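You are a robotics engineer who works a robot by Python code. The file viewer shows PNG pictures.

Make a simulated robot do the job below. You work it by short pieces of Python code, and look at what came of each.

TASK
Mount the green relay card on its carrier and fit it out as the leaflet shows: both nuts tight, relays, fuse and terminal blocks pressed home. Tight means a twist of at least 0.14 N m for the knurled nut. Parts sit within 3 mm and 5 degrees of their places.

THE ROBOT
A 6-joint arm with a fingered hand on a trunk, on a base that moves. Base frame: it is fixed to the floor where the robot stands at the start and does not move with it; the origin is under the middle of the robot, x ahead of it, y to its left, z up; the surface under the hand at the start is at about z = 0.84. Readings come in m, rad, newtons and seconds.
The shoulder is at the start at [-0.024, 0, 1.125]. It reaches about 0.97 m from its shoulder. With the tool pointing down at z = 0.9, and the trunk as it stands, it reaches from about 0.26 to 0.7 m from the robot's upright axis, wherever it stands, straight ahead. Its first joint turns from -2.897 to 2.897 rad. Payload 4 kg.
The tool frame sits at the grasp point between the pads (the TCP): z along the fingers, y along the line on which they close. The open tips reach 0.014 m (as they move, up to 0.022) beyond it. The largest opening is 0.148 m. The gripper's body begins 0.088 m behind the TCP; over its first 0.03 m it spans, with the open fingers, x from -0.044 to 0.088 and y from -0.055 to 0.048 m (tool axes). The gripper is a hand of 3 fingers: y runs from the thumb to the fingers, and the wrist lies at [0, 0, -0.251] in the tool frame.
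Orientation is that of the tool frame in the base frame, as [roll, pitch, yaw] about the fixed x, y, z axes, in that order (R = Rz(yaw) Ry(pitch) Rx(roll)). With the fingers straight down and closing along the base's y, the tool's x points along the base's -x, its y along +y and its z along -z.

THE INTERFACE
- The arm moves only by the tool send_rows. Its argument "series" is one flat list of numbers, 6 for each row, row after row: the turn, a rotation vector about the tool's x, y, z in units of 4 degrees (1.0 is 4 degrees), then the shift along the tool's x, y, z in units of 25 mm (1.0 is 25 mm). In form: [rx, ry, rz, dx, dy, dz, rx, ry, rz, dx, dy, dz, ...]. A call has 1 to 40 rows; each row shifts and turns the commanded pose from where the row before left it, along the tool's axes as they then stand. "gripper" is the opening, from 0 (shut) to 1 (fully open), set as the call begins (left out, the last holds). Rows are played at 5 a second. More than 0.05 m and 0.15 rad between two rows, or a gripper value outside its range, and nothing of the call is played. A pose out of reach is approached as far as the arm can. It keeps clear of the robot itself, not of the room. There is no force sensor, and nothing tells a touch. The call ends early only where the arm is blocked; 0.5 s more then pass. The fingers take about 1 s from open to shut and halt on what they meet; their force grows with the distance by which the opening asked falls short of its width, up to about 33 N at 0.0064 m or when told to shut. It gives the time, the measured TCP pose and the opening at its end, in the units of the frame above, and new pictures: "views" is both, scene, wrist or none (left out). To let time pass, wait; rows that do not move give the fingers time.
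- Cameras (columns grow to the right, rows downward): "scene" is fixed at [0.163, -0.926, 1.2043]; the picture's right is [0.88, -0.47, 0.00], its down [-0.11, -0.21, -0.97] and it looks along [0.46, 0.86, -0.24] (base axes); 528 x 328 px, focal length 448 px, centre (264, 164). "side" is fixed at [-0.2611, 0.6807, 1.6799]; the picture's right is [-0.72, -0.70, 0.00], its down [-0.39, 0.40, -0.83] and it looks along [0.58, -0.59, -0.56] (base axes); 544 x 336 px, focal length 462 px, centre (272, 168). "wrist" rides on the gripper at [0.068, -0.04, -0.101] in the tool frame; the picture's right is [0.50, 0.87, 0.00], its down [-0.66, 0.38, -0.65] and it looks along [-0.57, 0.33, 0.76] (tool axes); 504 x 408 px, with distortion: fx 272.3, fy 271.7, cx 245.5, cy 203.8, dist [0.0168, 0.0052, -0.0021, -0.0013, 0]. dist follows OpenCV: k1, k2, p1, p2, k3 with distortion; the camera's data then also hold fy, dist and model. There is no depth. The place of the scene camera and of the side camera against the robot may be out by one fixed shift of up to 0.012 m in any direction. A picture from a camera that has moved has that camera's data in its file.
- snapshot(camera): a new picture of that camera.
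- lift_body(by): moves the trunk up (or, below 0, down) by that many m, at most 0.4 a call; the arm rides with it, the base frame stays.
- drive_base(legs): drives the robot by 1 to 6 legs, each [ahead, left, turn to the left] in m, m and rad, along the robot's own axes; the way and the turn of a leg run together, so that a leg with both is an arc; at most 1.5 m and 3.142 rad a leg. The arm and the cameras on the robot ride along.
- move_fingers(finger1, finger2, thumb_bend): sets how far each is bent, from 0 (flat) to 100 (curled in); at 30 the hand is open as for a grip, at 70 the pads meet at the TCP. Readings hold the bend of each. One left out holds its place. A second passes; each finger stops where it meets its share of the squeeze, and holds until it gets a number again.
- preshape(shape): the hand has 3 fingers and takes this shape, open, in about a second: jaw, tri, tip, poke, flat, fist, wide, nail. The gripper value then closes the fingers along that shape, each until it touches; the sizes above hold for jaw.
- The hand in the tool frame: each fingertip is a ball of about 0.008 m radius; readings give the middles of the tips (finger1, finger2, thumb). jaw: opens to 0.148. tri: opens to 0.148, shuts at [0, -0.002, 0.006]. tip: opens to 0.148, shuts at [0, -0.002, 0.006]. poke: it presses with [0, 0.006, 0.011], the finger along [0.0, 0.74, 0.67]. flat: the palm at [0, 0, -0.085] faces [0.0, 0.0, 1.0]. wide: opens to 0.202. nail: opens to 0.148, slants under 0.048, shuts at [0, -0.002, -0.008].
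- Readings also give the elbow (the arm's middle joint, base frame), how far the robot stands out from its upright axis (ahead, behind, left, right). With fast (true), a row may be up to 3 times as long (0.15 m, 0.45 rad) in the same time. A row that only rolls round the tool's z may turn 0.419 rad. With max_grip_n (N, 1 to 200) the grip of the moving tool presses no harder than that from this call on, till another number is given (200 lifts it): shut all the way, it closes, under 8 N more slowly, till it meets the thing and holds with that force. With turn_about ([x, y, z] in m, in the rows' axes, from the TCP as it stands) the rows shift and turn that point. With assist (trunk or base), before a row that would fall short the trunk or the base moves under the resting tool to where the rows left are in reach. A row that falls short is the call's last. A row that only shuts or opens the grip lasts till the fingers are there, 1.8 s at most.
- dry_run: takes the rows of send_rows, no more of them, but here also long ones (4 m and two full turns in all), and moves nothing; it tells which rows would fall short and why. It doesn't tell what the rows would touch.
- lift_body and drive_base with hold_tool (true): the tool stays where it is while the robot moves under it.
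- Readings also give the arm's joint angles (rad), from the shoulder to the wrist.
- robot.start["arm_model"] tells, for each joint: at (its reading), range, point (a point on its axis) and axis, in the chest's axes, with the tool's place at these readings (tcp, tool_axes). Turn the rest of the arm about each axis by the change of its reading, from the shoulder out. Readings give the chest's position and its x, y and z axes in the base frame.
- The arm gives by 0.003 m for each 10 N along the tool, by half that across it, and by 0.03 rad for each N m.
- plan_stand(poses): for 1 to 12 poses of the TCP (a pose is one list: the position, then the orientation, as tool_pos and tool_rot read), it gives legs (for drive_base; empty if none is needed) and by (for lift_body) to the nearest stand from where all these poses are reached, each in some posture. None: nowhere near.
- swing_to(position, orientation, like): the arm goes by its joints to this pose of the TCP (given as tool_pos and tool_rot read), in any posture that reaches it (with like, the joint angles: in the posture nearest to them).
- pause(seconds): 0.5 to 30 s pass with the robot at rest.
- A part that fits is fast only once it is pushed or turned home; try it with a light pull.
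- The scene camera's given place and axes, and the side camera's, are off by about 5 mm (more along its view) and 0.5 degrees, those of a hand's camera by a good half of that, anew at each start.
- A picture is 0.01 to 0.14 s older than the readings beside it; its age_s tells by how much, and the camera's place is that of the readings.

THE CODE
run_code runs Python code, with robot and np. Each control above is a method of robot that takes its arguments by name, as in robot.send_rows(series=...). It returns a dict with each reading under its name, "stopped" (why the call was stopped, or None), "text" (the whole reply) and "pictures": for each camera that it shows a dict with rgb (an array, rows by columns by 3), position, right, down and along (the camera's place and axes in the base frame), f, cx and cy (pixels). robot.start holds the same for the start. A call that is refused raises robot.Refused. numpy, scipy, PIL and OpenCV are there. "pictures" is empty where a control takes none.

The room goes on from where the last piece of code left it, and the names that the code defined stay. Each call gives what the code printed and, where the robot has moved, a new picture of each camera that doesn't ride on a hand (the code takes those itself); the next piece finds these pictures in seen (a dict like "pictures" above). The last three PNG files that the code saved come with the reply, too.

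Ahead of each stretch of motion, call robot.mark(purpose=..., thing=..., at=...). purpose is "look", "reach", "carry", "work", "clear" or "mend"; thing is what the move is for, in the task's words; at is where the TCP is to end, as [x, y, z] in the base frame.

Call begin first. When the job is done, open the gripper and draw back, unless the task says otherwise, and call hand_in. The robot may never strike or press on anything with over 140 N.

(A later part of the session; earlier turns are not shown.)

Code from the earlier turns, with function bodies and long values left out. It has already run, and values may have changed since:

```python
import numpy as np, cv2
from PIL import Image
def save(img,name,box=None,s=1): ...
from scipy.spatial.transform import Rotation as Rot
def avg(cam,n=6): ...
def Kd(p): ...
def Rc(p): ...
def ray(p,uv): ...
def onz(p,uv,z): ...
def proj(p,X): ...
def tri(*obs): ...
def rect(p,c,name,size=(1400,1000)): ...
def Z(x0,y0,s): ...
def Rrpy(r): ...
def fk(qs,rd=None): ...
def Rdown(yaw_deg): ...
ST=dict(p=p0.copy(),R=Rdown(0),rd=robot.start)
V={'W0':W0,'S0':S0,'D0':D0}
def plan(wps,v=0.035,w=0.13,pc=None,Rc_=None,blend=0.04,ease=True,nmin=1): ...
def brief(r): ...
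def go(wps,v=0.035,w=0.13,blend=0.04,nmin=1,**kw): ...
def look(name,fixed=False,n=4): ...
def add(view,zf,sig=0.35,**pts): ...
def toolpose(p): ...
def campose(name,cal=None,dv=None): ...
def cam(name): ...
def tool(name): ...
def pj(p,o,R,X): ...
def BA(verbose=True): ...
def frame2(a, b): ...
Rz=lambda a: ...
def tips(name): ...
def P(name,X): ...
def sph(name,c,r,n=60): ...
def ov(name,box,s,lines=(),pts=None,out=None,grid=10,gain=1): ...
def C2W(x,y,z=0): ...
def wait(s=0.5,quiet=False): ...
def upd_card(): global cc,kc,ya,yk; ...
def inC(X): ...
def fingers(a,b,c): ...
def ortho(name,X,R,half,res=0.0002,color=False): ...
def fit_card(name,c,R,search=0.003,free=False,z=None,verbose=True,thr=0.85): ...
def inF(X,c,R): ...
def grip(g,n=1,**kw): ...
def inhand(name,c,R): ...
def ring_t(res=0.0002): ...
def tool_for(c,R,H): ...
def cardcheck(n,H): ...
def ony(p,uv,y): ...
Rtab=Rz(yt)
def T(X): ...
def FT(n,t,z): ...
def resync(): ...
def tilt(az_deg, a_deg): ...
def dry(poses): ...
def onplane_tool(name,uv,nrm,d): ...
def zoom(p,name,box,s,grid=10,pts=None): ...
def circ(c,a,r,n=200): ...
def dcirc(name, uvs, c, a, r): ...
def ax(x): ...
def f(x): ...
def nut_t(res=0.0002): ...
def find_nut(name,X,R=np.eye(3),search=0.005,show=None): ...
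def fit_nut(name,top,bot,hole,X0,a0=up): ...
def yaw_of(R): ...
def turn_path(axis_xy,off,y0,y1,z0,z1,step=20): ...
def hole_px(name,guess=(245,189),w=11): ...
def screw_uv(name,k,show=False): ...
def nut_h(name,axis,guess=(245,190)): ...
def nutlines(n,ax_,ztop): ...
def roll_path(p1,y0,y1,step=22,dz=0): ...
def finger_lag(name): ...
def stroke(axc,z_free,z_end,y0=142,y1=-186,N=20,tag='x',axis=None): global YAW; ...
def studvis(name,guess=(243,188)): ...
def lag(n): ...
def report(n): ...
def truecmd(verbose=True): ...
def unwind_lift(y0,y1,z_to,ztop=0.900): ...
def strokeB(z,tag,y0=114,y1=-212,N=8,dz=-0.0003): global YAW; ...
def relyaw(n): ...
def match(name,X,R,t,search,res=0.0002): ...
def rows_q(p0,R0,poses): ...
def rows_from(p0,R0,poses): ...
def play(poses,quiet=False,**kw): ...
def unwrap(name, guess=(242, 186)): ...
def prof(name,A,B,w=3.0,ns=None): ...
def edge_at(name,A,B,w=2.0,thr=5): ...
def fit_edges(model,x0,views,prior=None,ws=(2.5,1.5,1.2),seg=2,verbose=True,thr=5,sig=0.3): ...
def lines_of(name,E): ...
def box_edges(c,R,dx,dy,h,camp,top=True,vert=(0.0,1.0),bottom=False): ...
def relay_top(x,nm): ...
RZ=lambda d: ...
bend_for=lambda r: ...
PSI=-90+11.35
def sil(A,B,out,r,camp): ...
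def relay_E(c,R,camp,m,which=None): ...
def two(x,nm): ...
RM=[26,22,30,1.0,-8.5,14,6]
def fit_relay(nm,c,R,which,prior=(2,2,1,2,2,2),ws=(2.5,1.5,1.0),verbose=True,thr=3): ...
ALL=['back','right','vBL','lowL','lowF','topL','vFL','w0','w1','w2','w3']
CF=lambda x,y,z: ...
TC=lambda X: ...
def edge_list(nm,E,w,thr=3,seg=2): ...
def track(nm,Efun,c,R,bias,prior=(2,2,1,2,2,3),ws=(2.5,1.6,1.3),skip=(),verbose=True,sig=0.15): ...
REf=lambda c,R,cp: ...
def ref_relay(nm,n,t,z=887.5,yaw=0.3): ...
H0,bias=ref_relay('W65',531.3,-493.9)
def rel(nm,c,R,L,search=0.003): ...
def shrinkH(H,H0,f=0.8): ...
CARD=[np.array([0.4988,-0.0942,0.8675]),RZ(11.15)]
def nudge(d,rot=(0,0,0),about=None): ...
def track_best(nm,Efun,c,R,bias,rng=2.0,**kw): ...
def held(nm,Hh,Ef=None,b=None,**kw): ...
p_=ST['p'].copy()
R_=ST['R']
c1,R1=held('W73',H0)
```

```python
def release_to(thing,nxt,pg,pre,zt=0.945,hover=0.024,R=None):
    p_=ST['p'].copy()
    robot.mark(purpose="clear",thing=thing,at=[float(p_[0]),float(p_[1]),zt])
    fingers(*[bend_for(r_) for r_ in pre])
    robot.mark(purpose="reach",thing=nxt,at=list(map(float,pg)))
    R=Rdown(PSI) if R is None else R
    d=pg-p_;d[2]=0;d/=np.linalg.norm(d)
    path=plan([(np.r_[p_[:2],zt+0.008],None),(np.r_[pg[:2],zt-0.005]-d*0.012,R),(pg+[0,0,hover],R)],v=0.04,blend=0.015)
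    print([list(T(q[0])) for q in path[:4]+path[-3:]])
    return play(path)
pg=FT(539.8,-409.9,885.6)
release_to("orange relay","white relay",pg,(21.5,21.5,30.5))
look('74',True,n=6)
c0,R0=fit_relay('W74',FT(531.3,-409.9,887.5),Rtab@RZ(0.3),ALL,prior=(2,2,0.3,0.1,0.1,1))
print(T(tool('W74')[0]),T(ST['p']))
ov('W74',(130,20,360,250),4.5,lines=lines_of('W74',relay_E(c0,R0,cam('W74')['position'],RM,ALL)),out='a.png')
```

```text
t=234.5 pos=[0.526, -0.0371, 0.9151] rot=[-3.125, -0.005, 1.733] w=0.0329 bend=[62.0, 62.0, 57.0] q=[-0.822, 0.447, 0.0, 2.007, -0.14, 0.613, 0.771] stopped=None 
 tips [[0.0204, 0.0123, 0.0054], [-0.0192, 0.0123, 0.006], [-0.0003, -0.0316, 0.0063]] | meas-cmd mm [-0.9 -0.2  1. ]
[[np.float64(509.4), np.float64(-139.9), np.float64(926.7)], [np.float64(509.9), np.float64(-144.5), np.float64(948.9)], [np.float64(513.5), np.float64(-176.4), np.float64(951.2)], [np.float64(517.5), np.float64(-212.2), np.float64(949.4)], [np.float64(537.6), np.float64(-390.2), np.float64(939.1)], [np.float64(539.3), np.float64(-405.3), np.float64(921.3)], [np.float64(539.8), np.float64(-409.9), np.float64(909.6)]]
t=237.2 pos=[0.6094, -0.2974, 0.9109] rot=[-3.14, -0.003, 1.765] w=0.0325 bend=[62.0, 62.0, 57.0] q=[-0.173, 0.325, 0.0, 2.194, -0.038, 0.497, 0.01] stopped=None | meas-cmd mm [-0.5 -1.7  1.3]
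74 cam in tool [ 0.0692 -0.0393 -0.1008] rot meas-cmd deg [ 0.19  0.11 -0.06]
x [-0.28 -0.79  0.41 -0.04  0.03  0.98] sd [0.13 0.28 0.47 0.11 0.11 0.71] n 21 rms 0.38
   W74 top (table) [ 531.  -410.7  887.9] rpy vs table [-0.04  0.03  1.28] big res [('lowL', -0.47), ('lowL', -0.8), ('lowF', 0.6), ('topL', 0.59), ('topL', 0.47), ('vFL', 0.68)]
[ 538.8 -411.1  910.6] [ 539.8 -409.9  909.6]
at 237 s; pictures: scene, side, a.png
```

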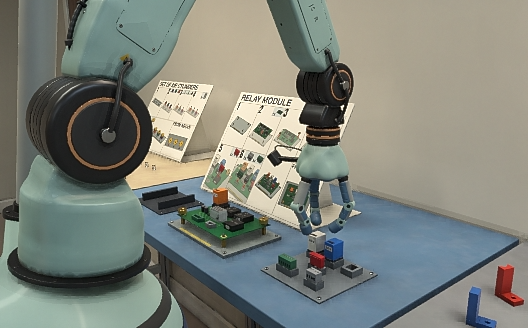

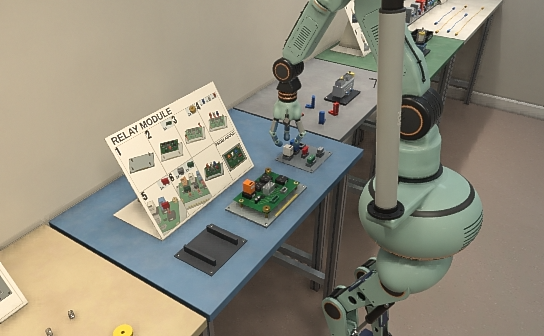

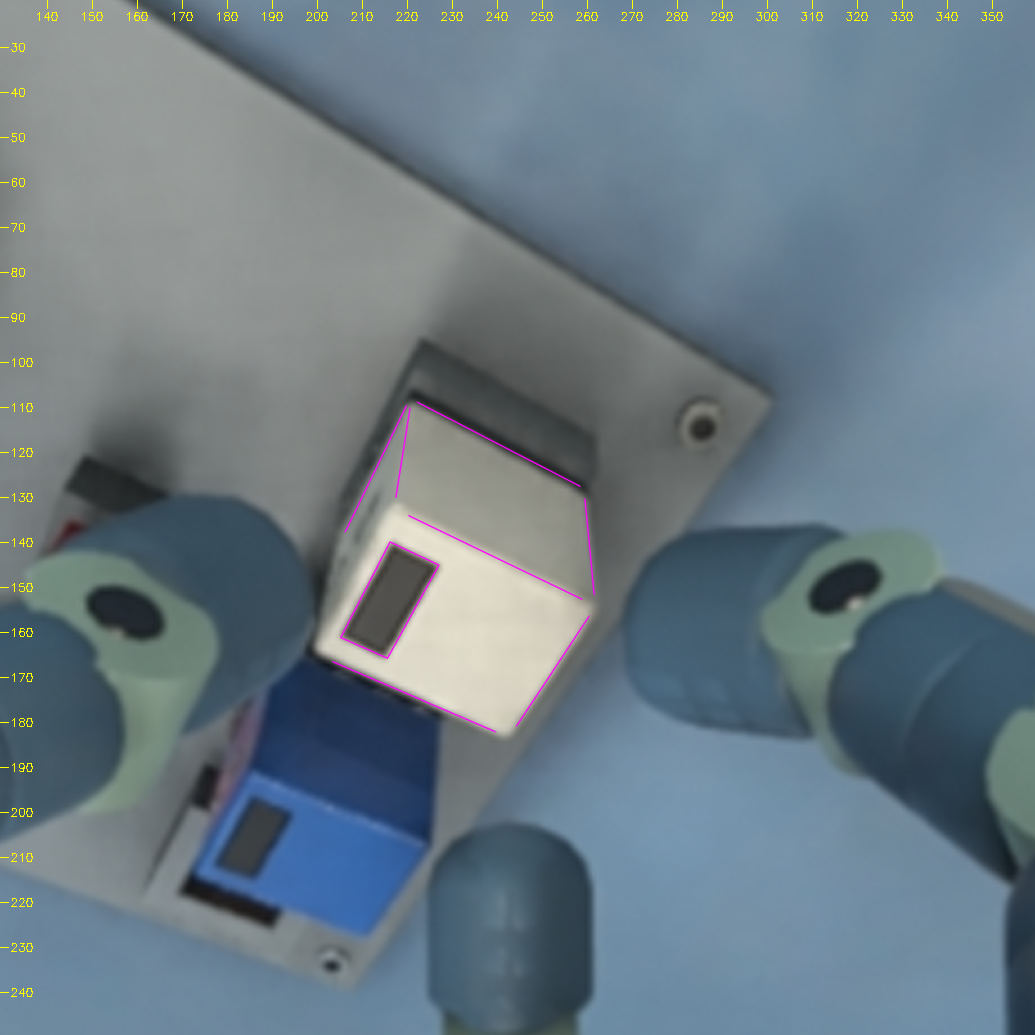

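```python
go([(FT(540.1,-409.8,885.4),None)],v=0.012)
look('75',n=6)
H0,bias=ref_relay('W75',531.1,-410.5);print(T(tool('W75')[0]),H0[0])
grip(0.0,max_grip_n=6)
grip(0.0,max_grip_n=22)
look('76',n=6)
c1,R1=held('W76',H0)
Image.fromarray(np.hstack([ov('W75',(170,105,300,235),6,gain=1.0),ov('W76',(170,105,300,235),6,lines=lines_of('W76',REf(c1,R1,cam('W76')['position'])))])).save('a.png')
```

```text
t=238.5 pos=[0.6106, -0.2952, 0.8842] rot=[-3.14, -0.003, 1.765] w=0.0325 bend=[62.0, 62.0, 57.0] q=[-0.173, 0.386, 0.0, 2.196, -0.045, 0.433, 0.017] stopped=None | meas-cmd mm [ 0.4  0.3 -1.2]
75 cam in tool [ 0.0671 -0.04   -0.103 ] rot meas-cmd deg [ 0.13  0.16 -0.19]
x [ 0.24  0.1   0.01 -0.    0.    0.22] sd [0.08 0.09 0.05 0.02 0.02 0.36] n 21 rms 0.49
   W75 top (table) [ 531.3 -410.4  887.5] rpy vs table [-0.    0.    0.52] big res [('vBL', -0.53), ('lowL', -0.77), ('lowL', -0.81), ('lowF', 0.65), ('lowF', 0.47), ('topL', 0.82), ('topL', 0.75), ('vFL', 0.96)]
[ 540.  -410.5  885.5] [ 0.0001 -0.0086 -0.002 ]
t=239.2 pos=[0.6104, -0.2952, 0.8846] rot=[-3.14, -0.003, 1.765] w=0.0265 bend=[64.0, 64.0, 61.0] q=[-0.173, 0.386, 0.0, 2.196, -0.045, 0.435, 0.017] stopped=None 
 tips [[0.0171, 0.0092, 0.0073], [-0.0165, 0.0097, 0.0067], [-0.0005, -0.0276, 0.0073]] | meas-cmd mm [ 0.2  0.3 -0.8]
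t=239.9 pos=[0.6102, -0.2961, 0.8852] rot=[-3.14, -0.003, 1.765] w=0.0309 bend=[65.0, 65.0, 60.0] q=[-0.173, 0.387, 0.0, 2.196, -0.045, 0.431, 0.017] stopped=None 
 tips [[0.0156, 0.0081, 0.0051], [-0.0149, 0.0087, 0.0052], [0.0003, -0.0253, 0.0048]] | meas-cmd mm [ 0.  -0.6 -0.2]
76 cam in tool [ 0.0691 -0.0397 -0.1009] rot meas-cmd deg [ 0.19  0.15 -0.19]
W76 shift mm/deg [-0.17  0.52  0.48 -0.58 -0.17 -0.57] sd [0.07 0.17 0.24 0.18 0.47 0.38] n 17 med res 0.04 big []
  in hand [ 0.15 -7.4  -3.47] turn vs ref [-0.58 -0.17 -0.57]
at 240 s; pictures: scene, side, a.png
```

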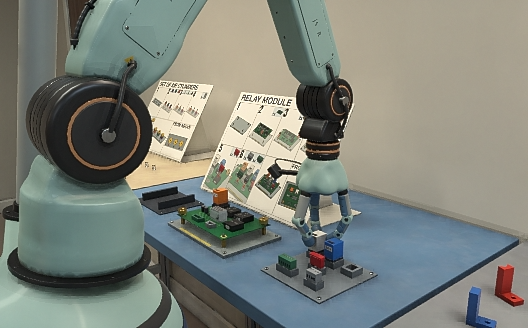

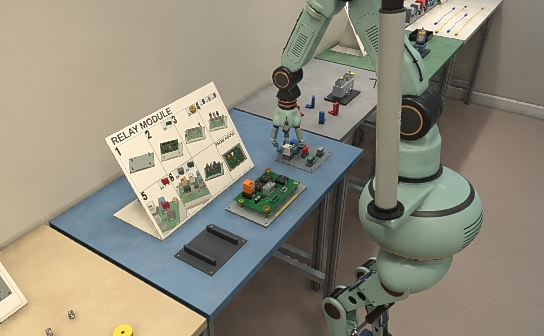

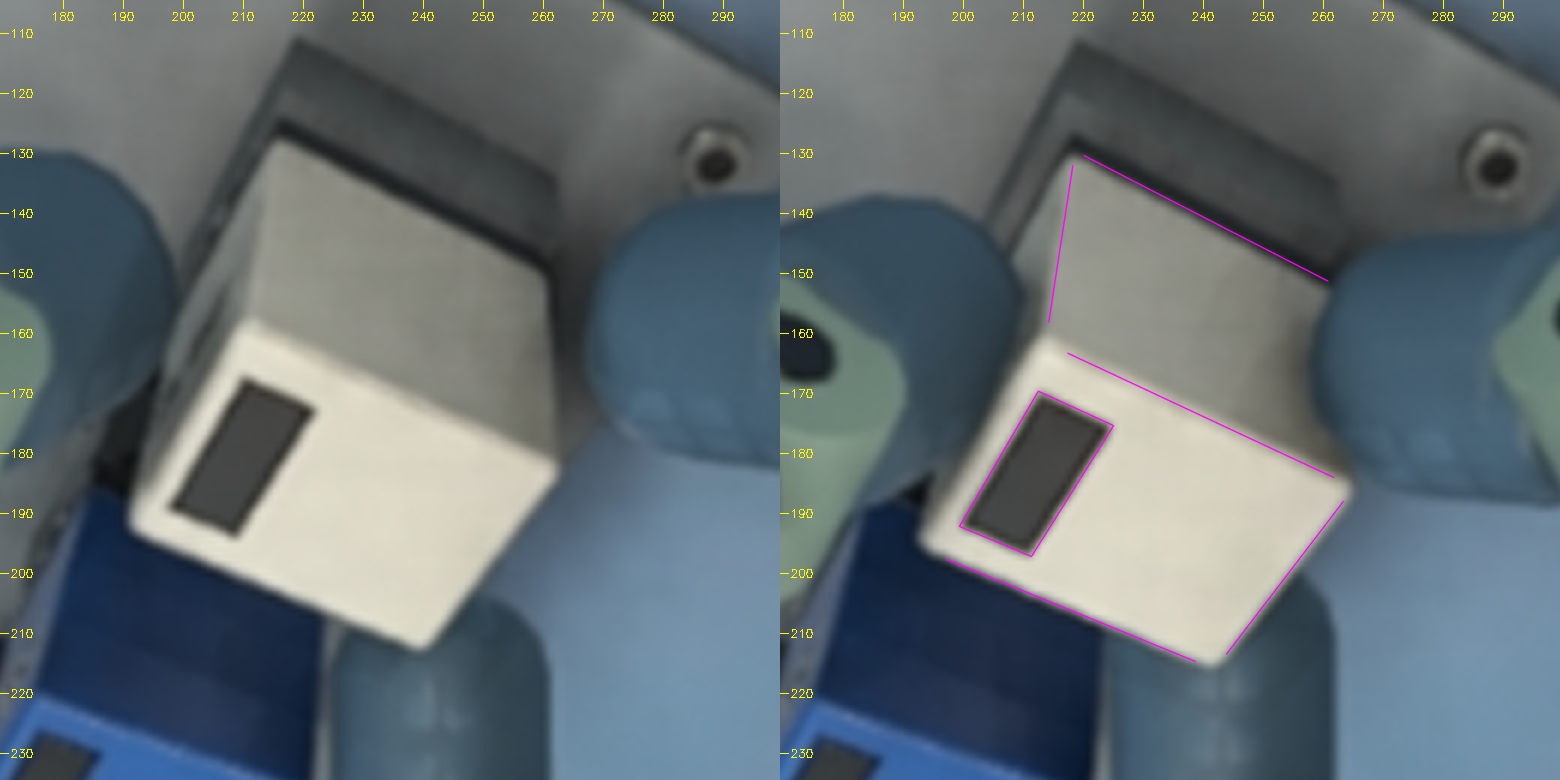

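```python
CARD=[np.array([0.4986,-0.0948,0.8675]),RZ(11.15)]
def carry(thing,H,seat,hover,zt,lift=0.016,pre=0.012):
    pt,Rt_=tool_for(CF(*seat),CARD[1],H)
    robot.mark(purpose="carry",thing=thing,at=list(map(float,pt)))
    p_=ST['p'].copy();d=pt-p_;d[2]=0;d/=np.linalg.norm(d)
    path=plan([(p_+[0,0,lift],None)],v=0.008,ease=False)
    path+=plan([(np.r_[p_[:2],zt],None),(np.r_[pt[:2],zt]-d*0.004,Rt_),(pt+[0,0,hover+0.006],Rt_)],v=0.04,pc=path[-1][0],Rc_=path[-1][1],blend=0.015)
    path+=[(pt+[0,0,hover+0.002],Rt_),(pt+[0,0,hover],Rt_)]
    print([tuple(map(float,TC(q[0]))) for q in path[-6:]])
    return play(path)
H=shrinkH(inhand('W76',c1,R1),H0,0.7)
carry("white relay",H,(29.9,6.1,47.8),0.0145,0.956)
look('77',True,n=6)
c1,R1=held('W77',H0);top,tip,rpy=rel('W77',c1,R1,43)
ov('W77',(130,30,330,230),5,lines=lines_of('W77',REf(c1,R1,cam('W77')['position'])),out='a.png',gain=1.4)
zoom(V['S77'],'b.png',(195,170,265,225),12)
```

```text
[(45.68, -50.58, 88.5), (40.27, -14.19, 88.5), (37.6, 3.74, 77.31), (37.26, 6.02, 64.8), (37.26, 6.02, 60.8), (37.26, 6.02, 58.8)]
t=243.2 pos=[0.5342, -0.0808, 0.9256] rot=[-3.139, -0.008, 1.765] w=0.0309 bend=[65.0, 65.0, 60.0] q=[-0.744, 0.368, 0.0, 2.098, -0.148, 0.583, 0.668] stopped=None | meas-cmd mm [ 0.2  0.9 -0.7]
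77 cam in tool [ 0.0678 -0.0401 -0.1013] rot meas-cmd deg [-0.23 -0.15  0.34]
W77 shift mm/deg [-0.18  0.45  0.28 -0.34 -0.39 -0.45] sd [0.07 0.16 0.23 0.15 0.49 0.4 ] n 17 med res 0.03 big []
  in hand [ 0.08 -7.41 -3.27] turn vs ref [-0.34 -0.39 -0.45]
W77 card [ 0.4981 -0.0948  0.8675] rpy [ 0.   -0.   11.15] sd [0.1 0.1 0.6 1.  1.  0. ] ['cap1'] rms 0.0
  top [30.41  6.25 61.57] tip [30.67  6.15 18.57] rpy [-0.14 -0.35  0.28] | tool in card [37.81  6.2  58.28] cmd in CARD [37.24  5.99 58.81]
at 243 s; pictures: scene, side, a.png, b.png
```

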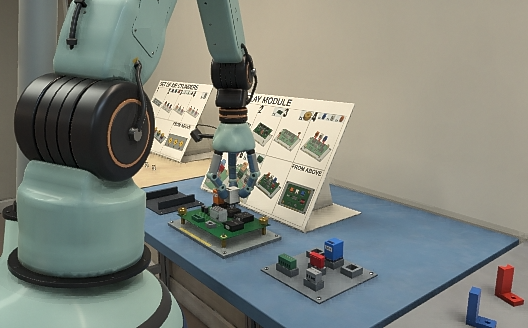

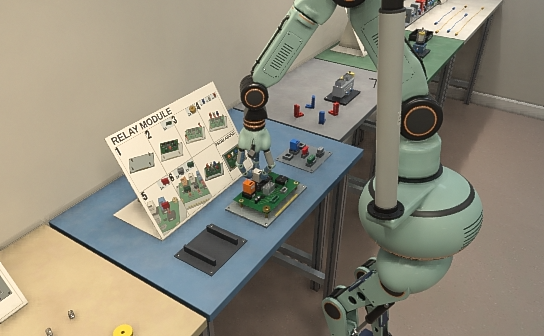

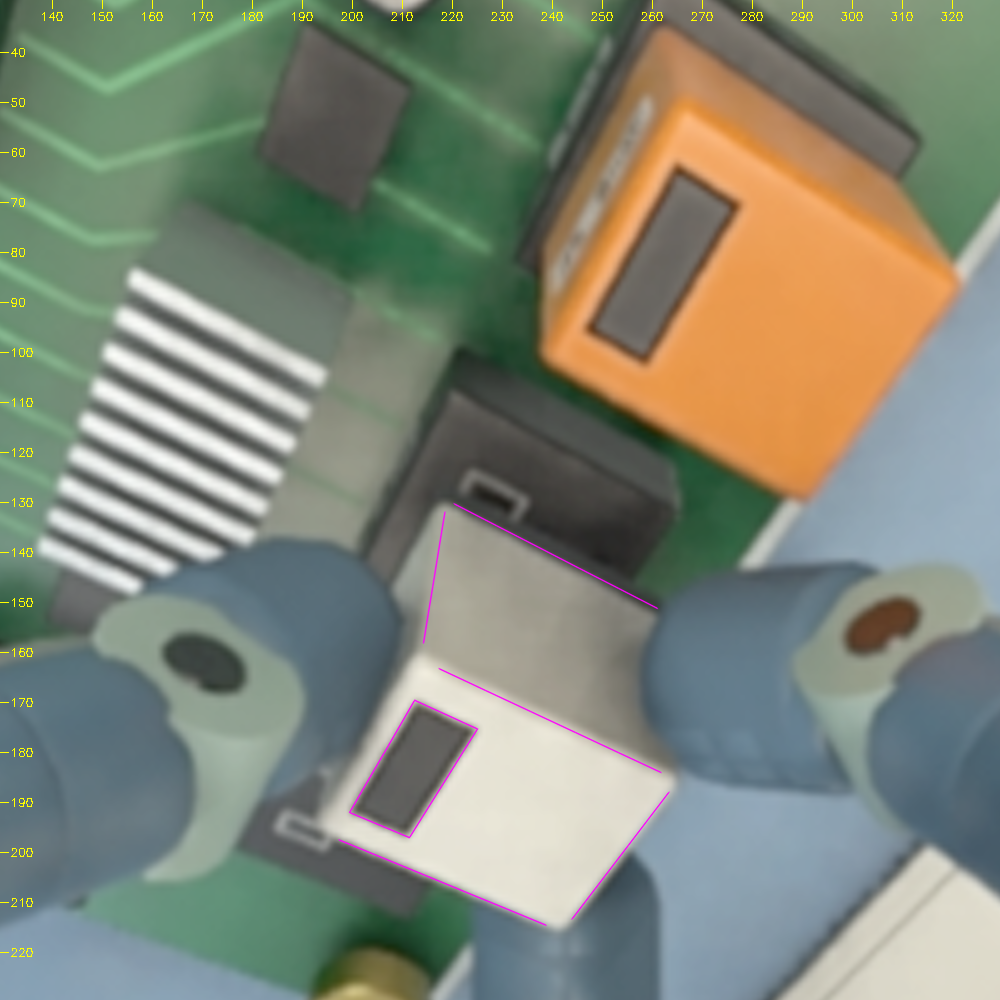

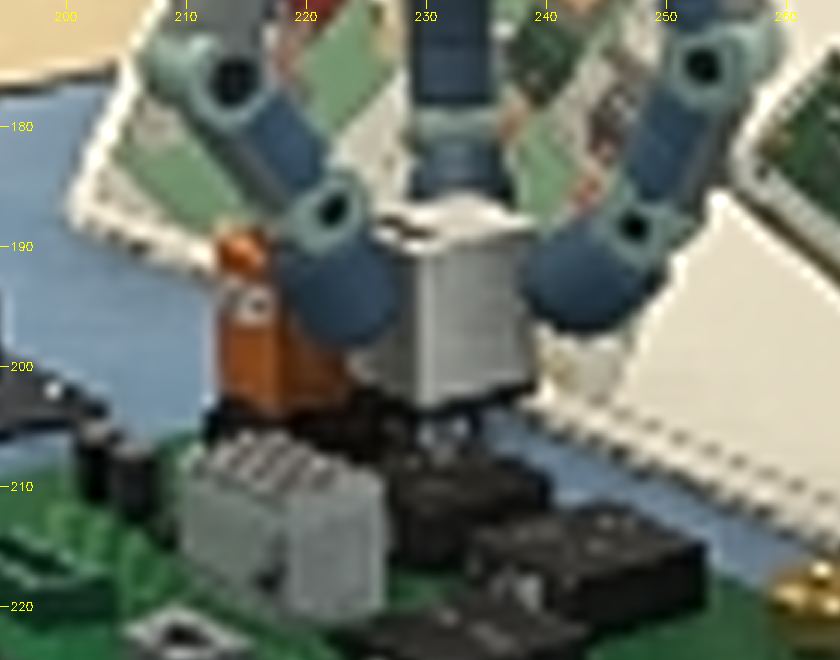

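```python
def SEf(c,R,cp):
    W=lambda x,y,z:c+R@(np.array([x,y,z])*1e-3);a=14.5
    return [(W(-13,a,0),W(13,a,0)),(W(-a,13,0),W(-a,-6,0)),(W(a,13,0),W(a,4,0)),(W(-12,a,-14.5),W(12,a,-14.5)),
            (W(-8.2,7.4,0),W(-1.4,7.4,0))]
cc,Rc2,_=fit_card('W68',CARD[0],CARD[1],0.003,z=0.8675,thr=0.8)
sb={k:v[0] for k,v in edge_list('W68',SEf(cc+Rc2@np.array([0.02965,0.0501,0.0145]),Rc2,None),1.5).items()};print({k:round(v,2) for k,v in sb.items()})
def rel_sock(nm,c,R,y,L=43,skip=()):
    cs,Rs=track_best(nm,SEf,CF(29.65,y,14.5),CARD[1],sb,prior=(2,2,0.3,0.03,0.03,0.15),skip=skip)
    o=np.array([29.65,y,14.5])
    top=Rs.T@(c-cs)*1e3+o;tip=Rs.T@(c+R@np.array([0,0,-L*1e-3])-cs)*1e3+o;rpy=Rot.from_matrix(Rs.T@R).as_euler('xyz',degrees=True)
    print('  top',np.round(top,2),'tip',np.round(tip,2),'rpy',np.round(rpy,2),'| tool',np.round(Rs.T@(tool(nm)[0]-cs)*1e3+o,2),'cmd',TC(ST['p']))
    return top,tip,rpy,cs,Rs
top,tip,rpy,cs,Rs=rel_sock('W77',c1,R1,6.1)
a=ortho('W68',cc+Rc2@np.array([0.02965,0.0501,0.0145]),Rc2,0.022,0.0001,True);b=ortho('W77',cs,Rs,0.022,0.0001,True)
im=np.hstack([a,b,(a+b)/2]);Image.fromarray(np.uint8(np.clip(255*(np.clip(im,0,255)/255)**0.6,0,255))[::-1]).save('a.png')
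co,Ro=fit_relay('W77',CF(30,50.1,47.5),CARD[1],['back','right','vBL','vFR','lowL','lowF','w0','w1','w2','w3'],prior=(2,2,0.5,0.5,0.5,1));print(Rs.T@(co-cs)*1e3+[29.65,6.1,14.5])
```

```text
W68 card [ 0.499  -0.0947  0.8678] rpy [ 0.01 -0.01 11.17] sd [0.1 0.2 0.2 1.  1.  1.3] ['hBL', 'fR', 'bR', 'bL', 'bB', 'cap1', 'cap2'] rms 0.17
{(0, 0): -0.67, (0, 1): -0.69, (1, 0): -0.71, (1, 1): 1.35, (2, 0): -0.11, (2, 1): -0.18, (3, 0): -0.24, (3, 1): -0.25, (4, 0): 0.93, (4, 1): 0.92}
W77 shift mm/deg [ 0.14 -0.09 -0.01  0.    0.    0.01] sd [0.08 0.12 0.27 0.03 0.03 0.15] n 10 med res 0.09 big [((0, 0), 0.52), ((0, 1), 0.67), ((1, 1), -2.11)]
  top [30.43  6.4  61.9 ] tip [30.69  6.3  18.91] rpy [-0.14 -0.35  0.27] | tool [37.83  6.34 58.61] cmd [37.24  5.99 58.81]
x [-0.78  0.54  0.91 -0.99  0.73  0.79] sd [0.12 0.13 0.5  0.28 0.24 0.39] n 20 rms 0.31
   W77 top (table) [ 499.6 -140.5  915.9] rpy vs table [-0.98  0.74  0.58] big res [('back', -0.67), ('vFR', 0.77)]
[29.7065 50.6505 48.7394]
at 243 s; pictures: a.png
```

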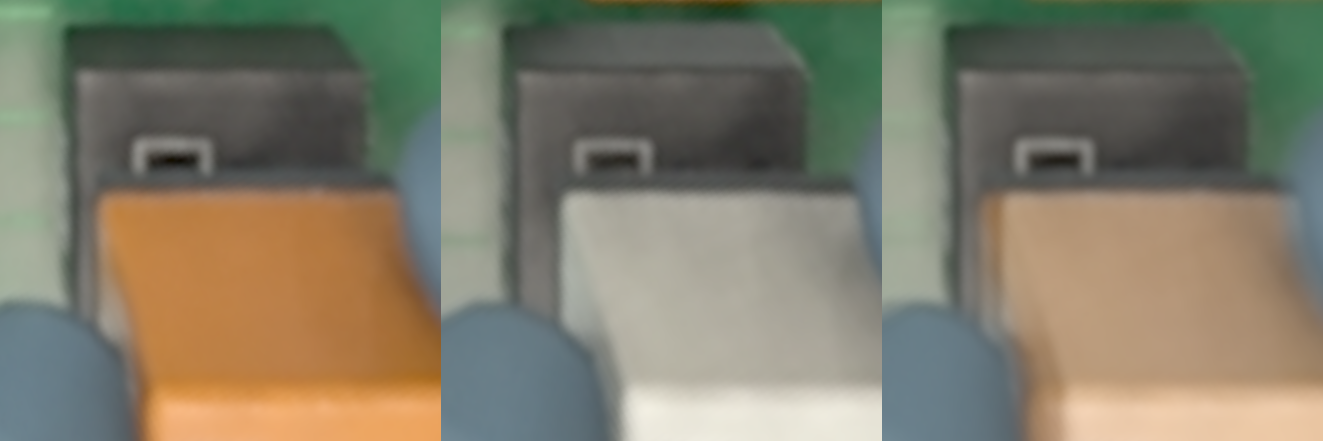

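```python
robot.mark(purpose="work",thing="white relay",at=list(map(float,CF(37,5.8,44.5))))
p_,R_=nudge([-0.8,-0.3,0],(0,0,0),c1)
r=play([(p_-[0,0,dz*1e-3],R_) for dz in (1,3,5.5,8,11,13)])
look('78',True,n=6);print(ST['rd']['fingertips'])
c1,R1=held('W78',H0);top,tip,rpy,cs,Rs=rel_sock('W78',c1,R1,6.1,skip=(4,(1,1)))
ov('W78',(150,60,320,230),6,lines=lines_of('W78',REf(c1,R1,cam('W78')['position'])+SEf(cs,Rs,None)),out='a.png',gain=1.4)
```

```text
t=244.6 pos=[0.5331, -0.0804, 0.918] rot=[3.141, -0.009, 1.762] w=0.0313 bend=[66.0, 65.0, 60.0] q=[-0.742, 0.384, 0.0, 2.108, -0.152, 0.553, 0.67] stopped=None | meas-cmd mm [-0.1  1.7  4.7]
78 cam in tool [ 0.0663 -0.0397 -0.1015] rot meas-cmd deg [ 0.05 -0.23  0.32]
[[0.0156, 0.0081, 0.0051], [-0.0149, 0.0087, 0.0052], [0.0003, -0.0253, 0.0048]]
W78 shift mm/deg [-0.28  0.48  0.48  1.07 -0.43 -0.58] sd [0.07 0.15 0.21 0.15 0.51 0.41] n 17 med res 0.03 big []
  in hand [-0.22 -7.32 -3.8 ] turn vs ref [ 1.07 -0.43 -0.58]
W78 shift mm/deg [-0.1   0.09  0.01  0.    0.    0.02] sd [0.14 0.14 0.3  0.03 0.03 0.15] n 5 med res 0.19 big [((0, 0), 0.5), ((2, 0), -0.96)]
  top [28.26  5.29 54.06] tip [28.67  6.37 11.07] rpy [ 1.44 -0.55  0.1 ] | tool [35.58  5.54 50.26] cmd [36.39  5.73 45.81]
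at 245 s; pictures: scene, side, a.png
```

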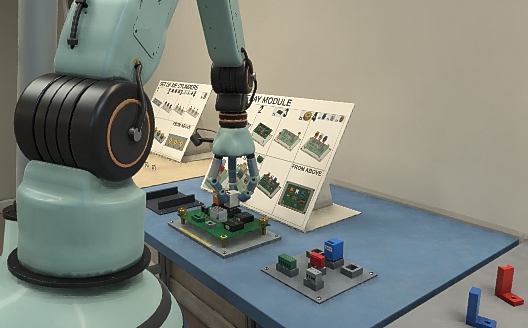

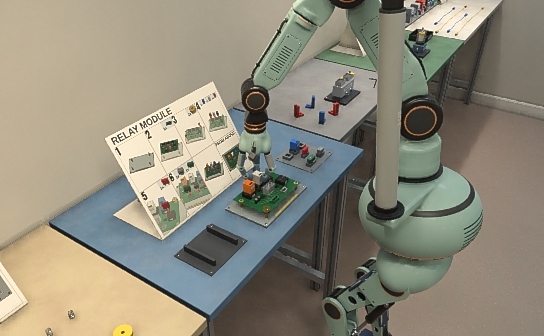

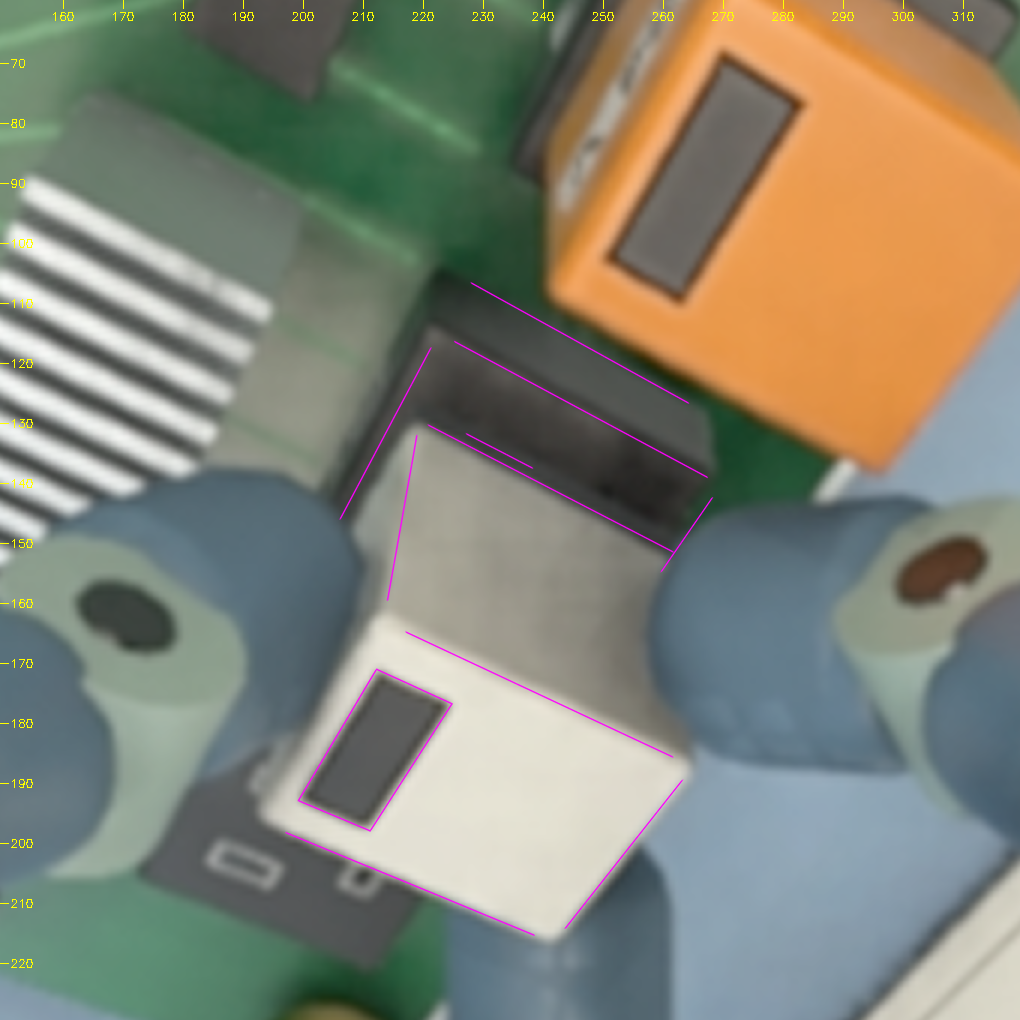

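```python
def patch_shift(nmA,cA,RA,nmB,cB,RB,X,half=0.005,search=0.003,res=0.0002):
    """where the patch round card point X (mm) of view A lies in view B, as card mm"""
    X=np.array(X)*1e-3
    a=ortho(nmA,cA+RA@X,RA,half,res);b=ortho(nmB,cB+RB@X,RB,half+search,res)
    m=cv2.matchTemplate(np.float32(b),np.float32(a),cv2.TM_CCOEFF_NORMED);j,i=np.unravel_index(np.argmax(m),m.shape);n=m.shape[0]//2
    if i in(0,2*n) or j in(0,2*n): return None
    sp=lambda a,b,c:(a-c)/(2*(a-2*b+c))
    return np.round(np.array([i-n+sp(*m[j,i-1:i+2]),j-n+sp(*m[j-1:j+2,i])])*res*1e3,2),round(float(m[j,i]),2)
cs7,Rs7=track_best('W77',SEf,CF(29.65,6.1,14.5),CARD[1],sb,prior=(2,2,0.3,0.03,0.03,0.15))
cA=cs7-Rs7@np.array([0.02965,0.0061,0.0145])
for X in ([-16,19,24],[2,19,24],[21.5,50,47.5],[15.5,20,14.5],[-3,38,3]):
    print(X,patch_shift('W77',cA,Rs7,'W78',cA,Rs7,X))
cc,Rc2,ob=fit_card('W78',CARD[0],CARD[1],0.003,z=0.8675,thr=0.7)
for cc_,R_ in((cA,Rs7),(cc,Rc2)): print(np.round(R_.T@(c1-cc_)*1e3,2),np.round(R_.T@(c1+R1@[0,0,-0.043]-cc_)*1e3,2))
Image.fromarray(np.hstack([ov('S'+n_,(216,180,244,216),20,gain=2.0) for n_ in ('77','78')])).save('b.png')
```

```text
W77 shift mm/deg [ 0.14 -0.09 -0.01  0.    0.    0.01] sd [0.08 0.12 0.27 0.03 0.03 0.15] n 10 med res 0.09 big [((0, 0), 0.52), ((0, 1), 0.67), ((1, 1), -2.11)]
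[-16, 19, 24] (array([-0.02,  0.47]), 0.99)
[2, 19, 24] (array([0.16, 0.47]), 0.98)
[21.5, 50, 47.5] (array([0.21, 0.6 ]), 1.0)
[15.5, 20, 14.5] (array([-0.09,  0.59]), 0.97)
[-3, 38, 3] (array([-0.  ,  0.54]), 0.81)
W78 card [ 0.4981 -0.0943  0.8675] rpy [-0.   -0.   11.11] sd [0.1 0.1 0.3 1.  1.  1.9] ['bR', 'cap1'] rms 0.01
[29.51  5.88 54.41] [29.92  6.97 11.43]
[29.42  5.26 54.03] [29.83  6.35 11.04]
at 245 s; pictures: b.png
```

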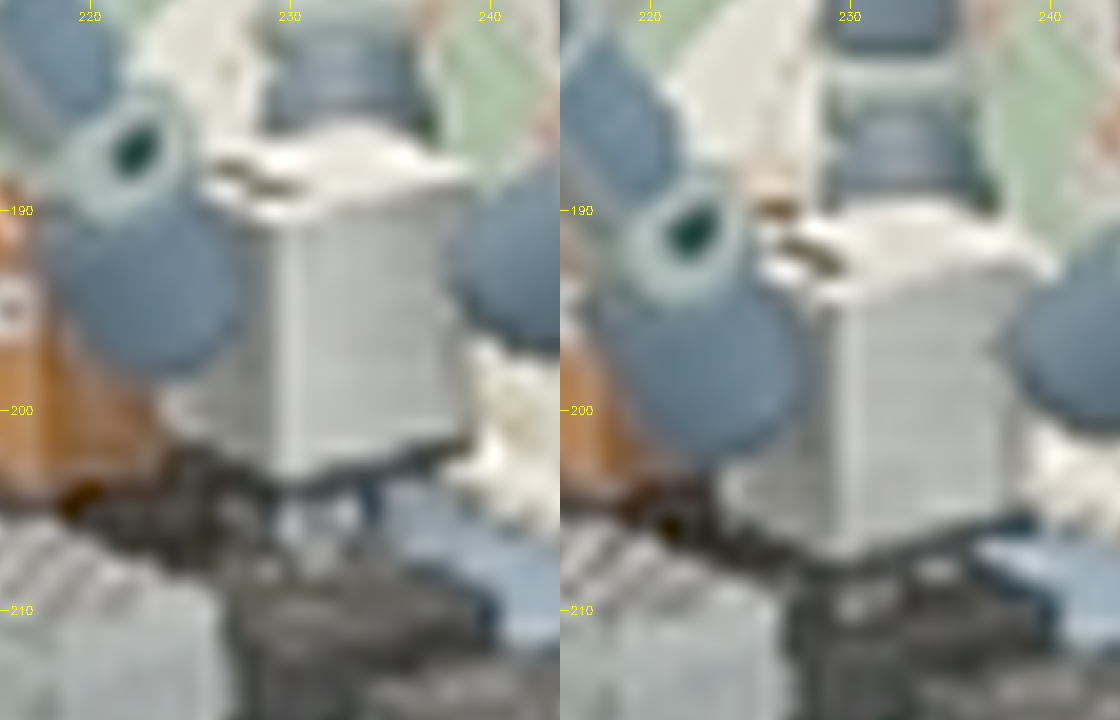

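```python
p_,R_=nudge([0.3,0.5,0])
r=play([(p_-[0,0,dz*1e-3],R_) for dz in (1,3.5,6,8.5,11,13,14.5)],gripper=0.0,max_grip_n=26)
look('79',True,n=6);print(ST['rd']['fingertips'])
c1,R1=held('W79',H0);top,tip,rpy=rel('W79',c1,R1,43)
ov('W79',(150,60,320,230),6,lines=lines_of('W79',REf(c1,R1,cam('W79')['position'])),out='a.png',gain=1.4)
zoom(V['S79'],'b.png',(195,170,265,225),12)
```

```text
t=246.1 pos=[0.5345, -0.0817, 0.9104] rot=[3.139, -0.012, 1.766] w=0.0316 bend=[66.0, 66.0, 60.0] q=[-0.742, 0.401, 0.0, 2.107, -0.157, 0.538, 0.677] stopped=None | meas-cmd mm [ 1.2 -0.1 11.6]
79 cam in tool [ 0.0682 -0.0404 -0.1021] rot meas-cmd deg [ 0.02 -0.3   0.27]
[[0.0156, 0.0081, 0.0051], [-0.0158, 0.0095, 0.0046], [0.0001, -0.0252, 0.0036]]
W79 shift mm/deg [-0.54  1.02  1.79 -0.19  0.33 -1.07] sd [0.08 0.16 0.23 0.15 1.11 0.73] n 13 med res 0.02 big [((4, 0), 2.13)]
  in hand [ 0.08 -8.02 -5.1 ] turn vs ref [-0.19  0.33 -1.07]
W79 card [ 0.4992 -0.0949  0.8675] rpy [-0.02 -0.   10.95] sd [0.1 0.1 0.2 1.  1.  1.6] ['hBL', 'bR', 'bB', 'cap1'] rms 0.24
  top [28.66  6.48 48.64] tip [28.55  6.65  5.64] rpy [ 0.23  0.15 -0.14] | tool in card [36.69  6.48 43.55] cmd in CARD [36.64  6.27 31.31]
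at 246 s; pictures: scene, side, a.png, b.png
```

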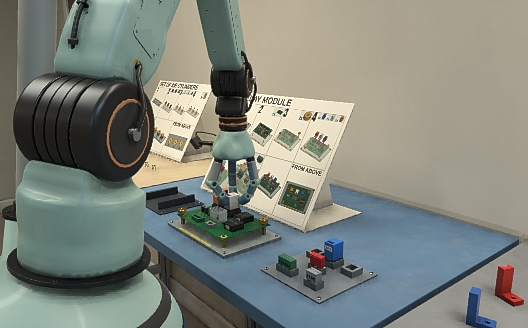

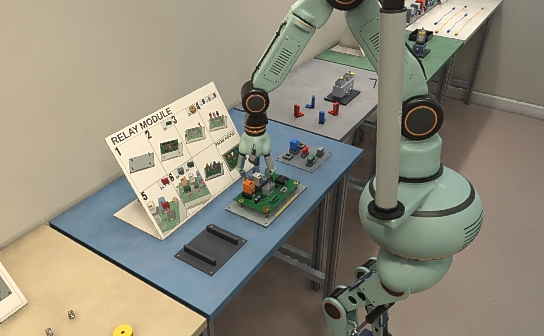

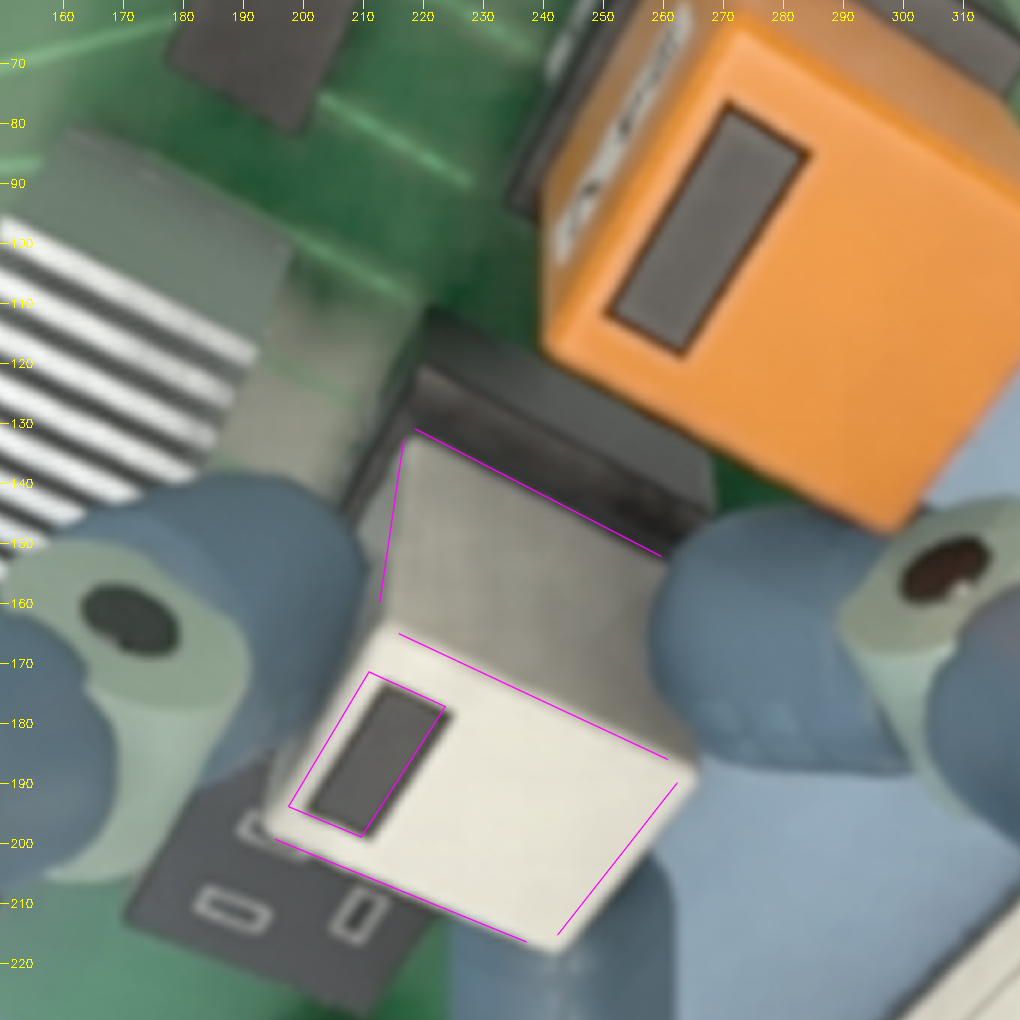

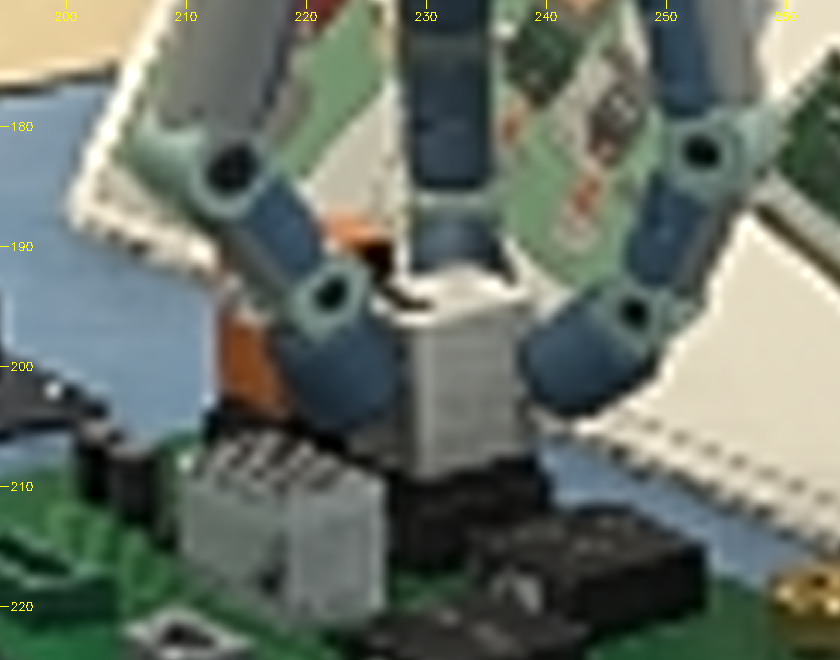

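```python
c1,R1=held('W79',H0,rng=3.5);top,tip,rpy=rel('W79',c1,R1,43)
ov('W79',(150,60,320,230),6,lines=lines_of('W79',REf(c1,R1,cam('W79')['position'])),out='a.png',gain=1.4)
ims=[]
for n_,y_ in (('73',50.1),('78',6.1),('79',6.1)):
    W=lambda x,y,z:CF(30+x,y_+y,z)
    uv=P('S'+n_,W(0,0,30)[None])[0];bx=(int(uv[0])-14,int(uv[1])-16,int(uv[0])+14,int(uv[1])+18)
    Ls=[P('S'+n_,np.array([W(-13,11,z),W(-13,-11,z),W(13,-11,z)])) for z in (47.5,17.5)]
    ims.append(ov('S'+n_,bx,20,lines=Ls,gain=1.6))
Image.fromarray(np.hstack(ims)).save('b.png')
```

```text
W79 shift mm/deg [-0.55  0.85  1.46 -0.2  -0.06 -0.72] sd [0.07 0.15 0.21 0.16 0.47 0.39] n 17 med res 0.04 big []
  in hand [ 0.08 -6.98 -5.11] turn vs ref [-0.2  -0.06 -0.72]
W79 card [ 0.4992 -0.0949  0.8675] rpy [-0.02 -0.   10.95] sd [0.1 0.1 0.2 1.  1.  1.6] ['hBL', 'bR', 'bB', 'cap1'] rms 0.24
  top [29.7   6.48 48.65] tip [29.88  6.65  5.65] rpy [ 0.22 -0.24  0.21] | tool in card [36.69  6.48 43.55] cmd in CARD [36.64  6.27 31.31]
at 246 s; pictures: a.png, b.png
```

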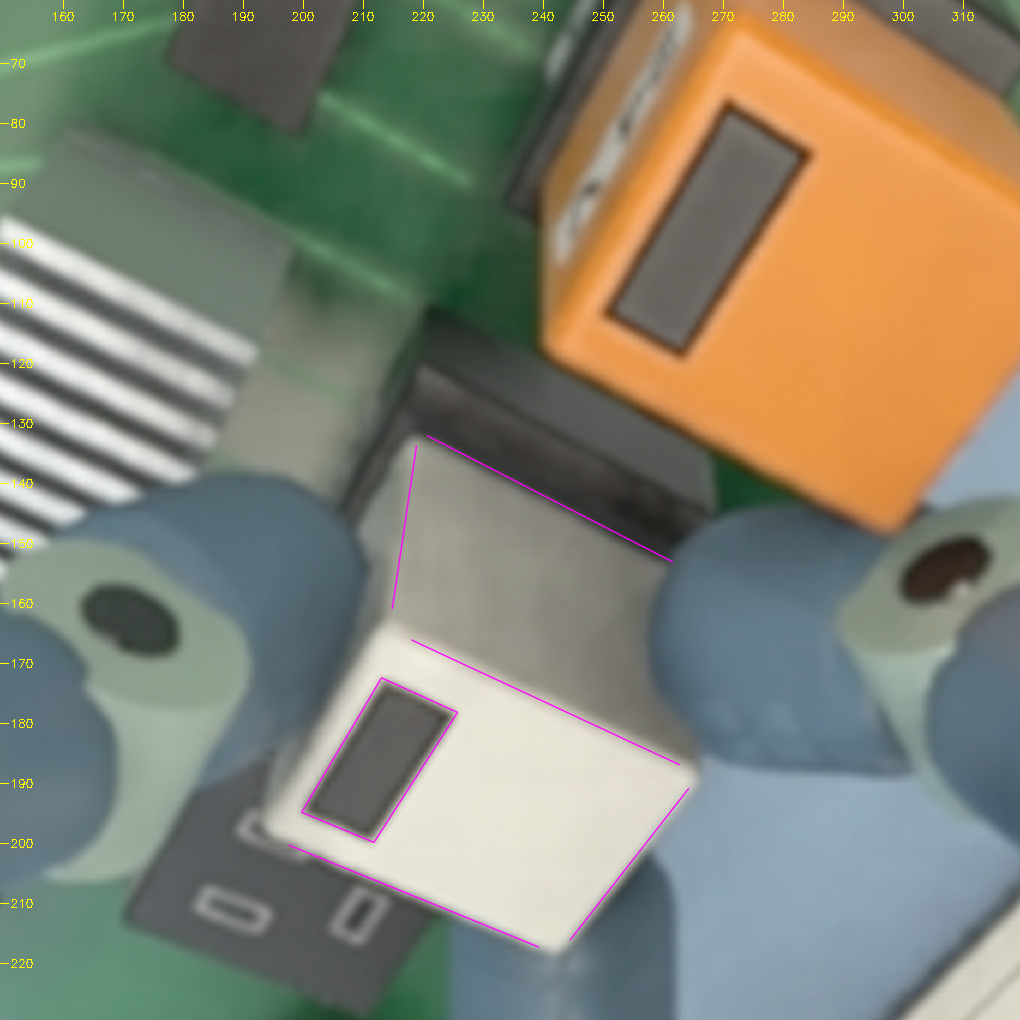

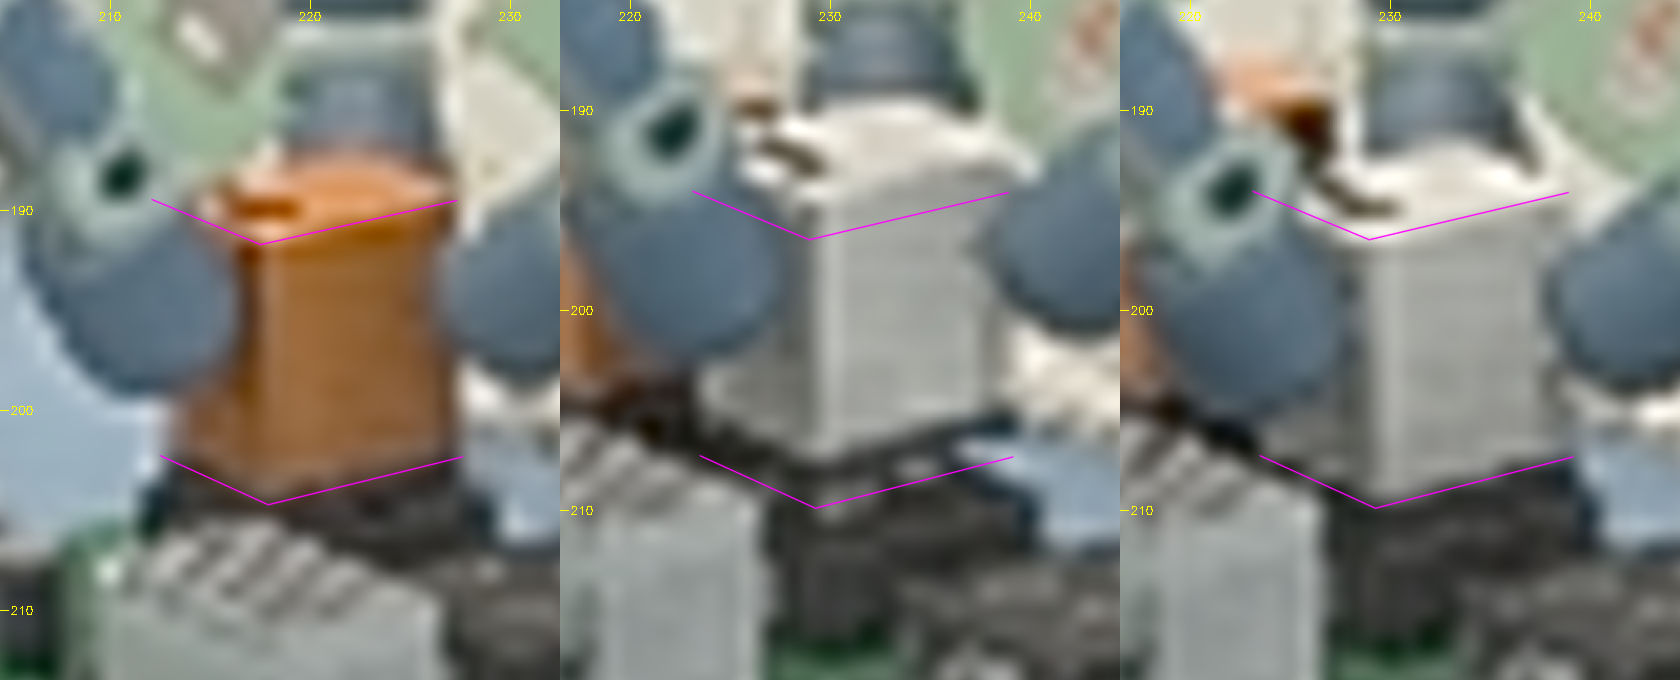

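```python
p_=ST['p'].copy();R_=ST['R']
play([(p_+[0,0,dz*1e-3],R_) for dz in (6,11,14,15.3)])
look('80',True,n=6);print(ST['rd']['fingertips'])
c1,R1=held('W80',H0,rng=3.5);top,tip,rpy=rel('W80',c1,R1,43)
def seatview(ns,y_,out='b.png'):
    ims=[]
    for n_ in ns:
        W=lambda x,y,z:CF(30+x,y_+y,z)
        uv=P('S'+n_,W(0,0,30)[None])[0];bx=(int(uv[0])-14,int(uv[1])-16,int(uv[0])+14,int(uv[1])+18)
        Ls=[P('S'+n_,np.array([W(-13,11,z),W(-13,-11,z),W(13,-11,z)])) for z in (47.5,17.5)]
        ims.append(ov('S'+n_,bx,20,lines=Ls,gain=1.6))
    Image.fromarray(np.hstack(ims)).save(out)
seatview(('79','80'),6.1)
```

```text
t=247.1 pos=[0.5342, -0.0807, 0.9111] rot=[-3.14, -0.007, 1.767] w=0.0309 bend=[66.0, 65.0, 60.0] q=[-0.744, 0.393, 0.0, 2.11, -0.157, 0.545, 0.679] stopped=None | meas-cmd mm [ 0.9  0.8 -3. ]
80 cam in tool [ 0.068  -0.0407 -0.1032] rot meas-cmd deg [-0.15 -0.25  0.27]
[[0.0156, 0.0081, 0.0051], [-0.0148, 0.0091, 0.0043], [-0.0008, -0.0256, 0.0053]]
W80 shift mm/deg [-0.19  0.08  0.41  0.21 -0.55 -0.79] sd [0.07 0.15 0.22 0.16 0.57 0.44] n 17 med res 0.04 big []
  in hand [-0.03 -6.98 -3.4 ] turn vs ref [ 0.21 -0.55 -0.79]
W80 card [ 0.4985 -0.0937  0.8673] rpy [ 0.   -0.   11.05] sd [0.1 0.1 0.3 1.  1.  2. ] ['bR', 'bB', 'cap1'] rms 0.15
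  top [29.49  6.05 48.33] tip [29.92  6.38  5.33] rpy [ 0.43 -0.57  0.04] | tool in card [36.47  6.13 44.92] cmd in CARD [36.6   6.32 46.62]
at 247 s; pictures: scene, side, b.png
```

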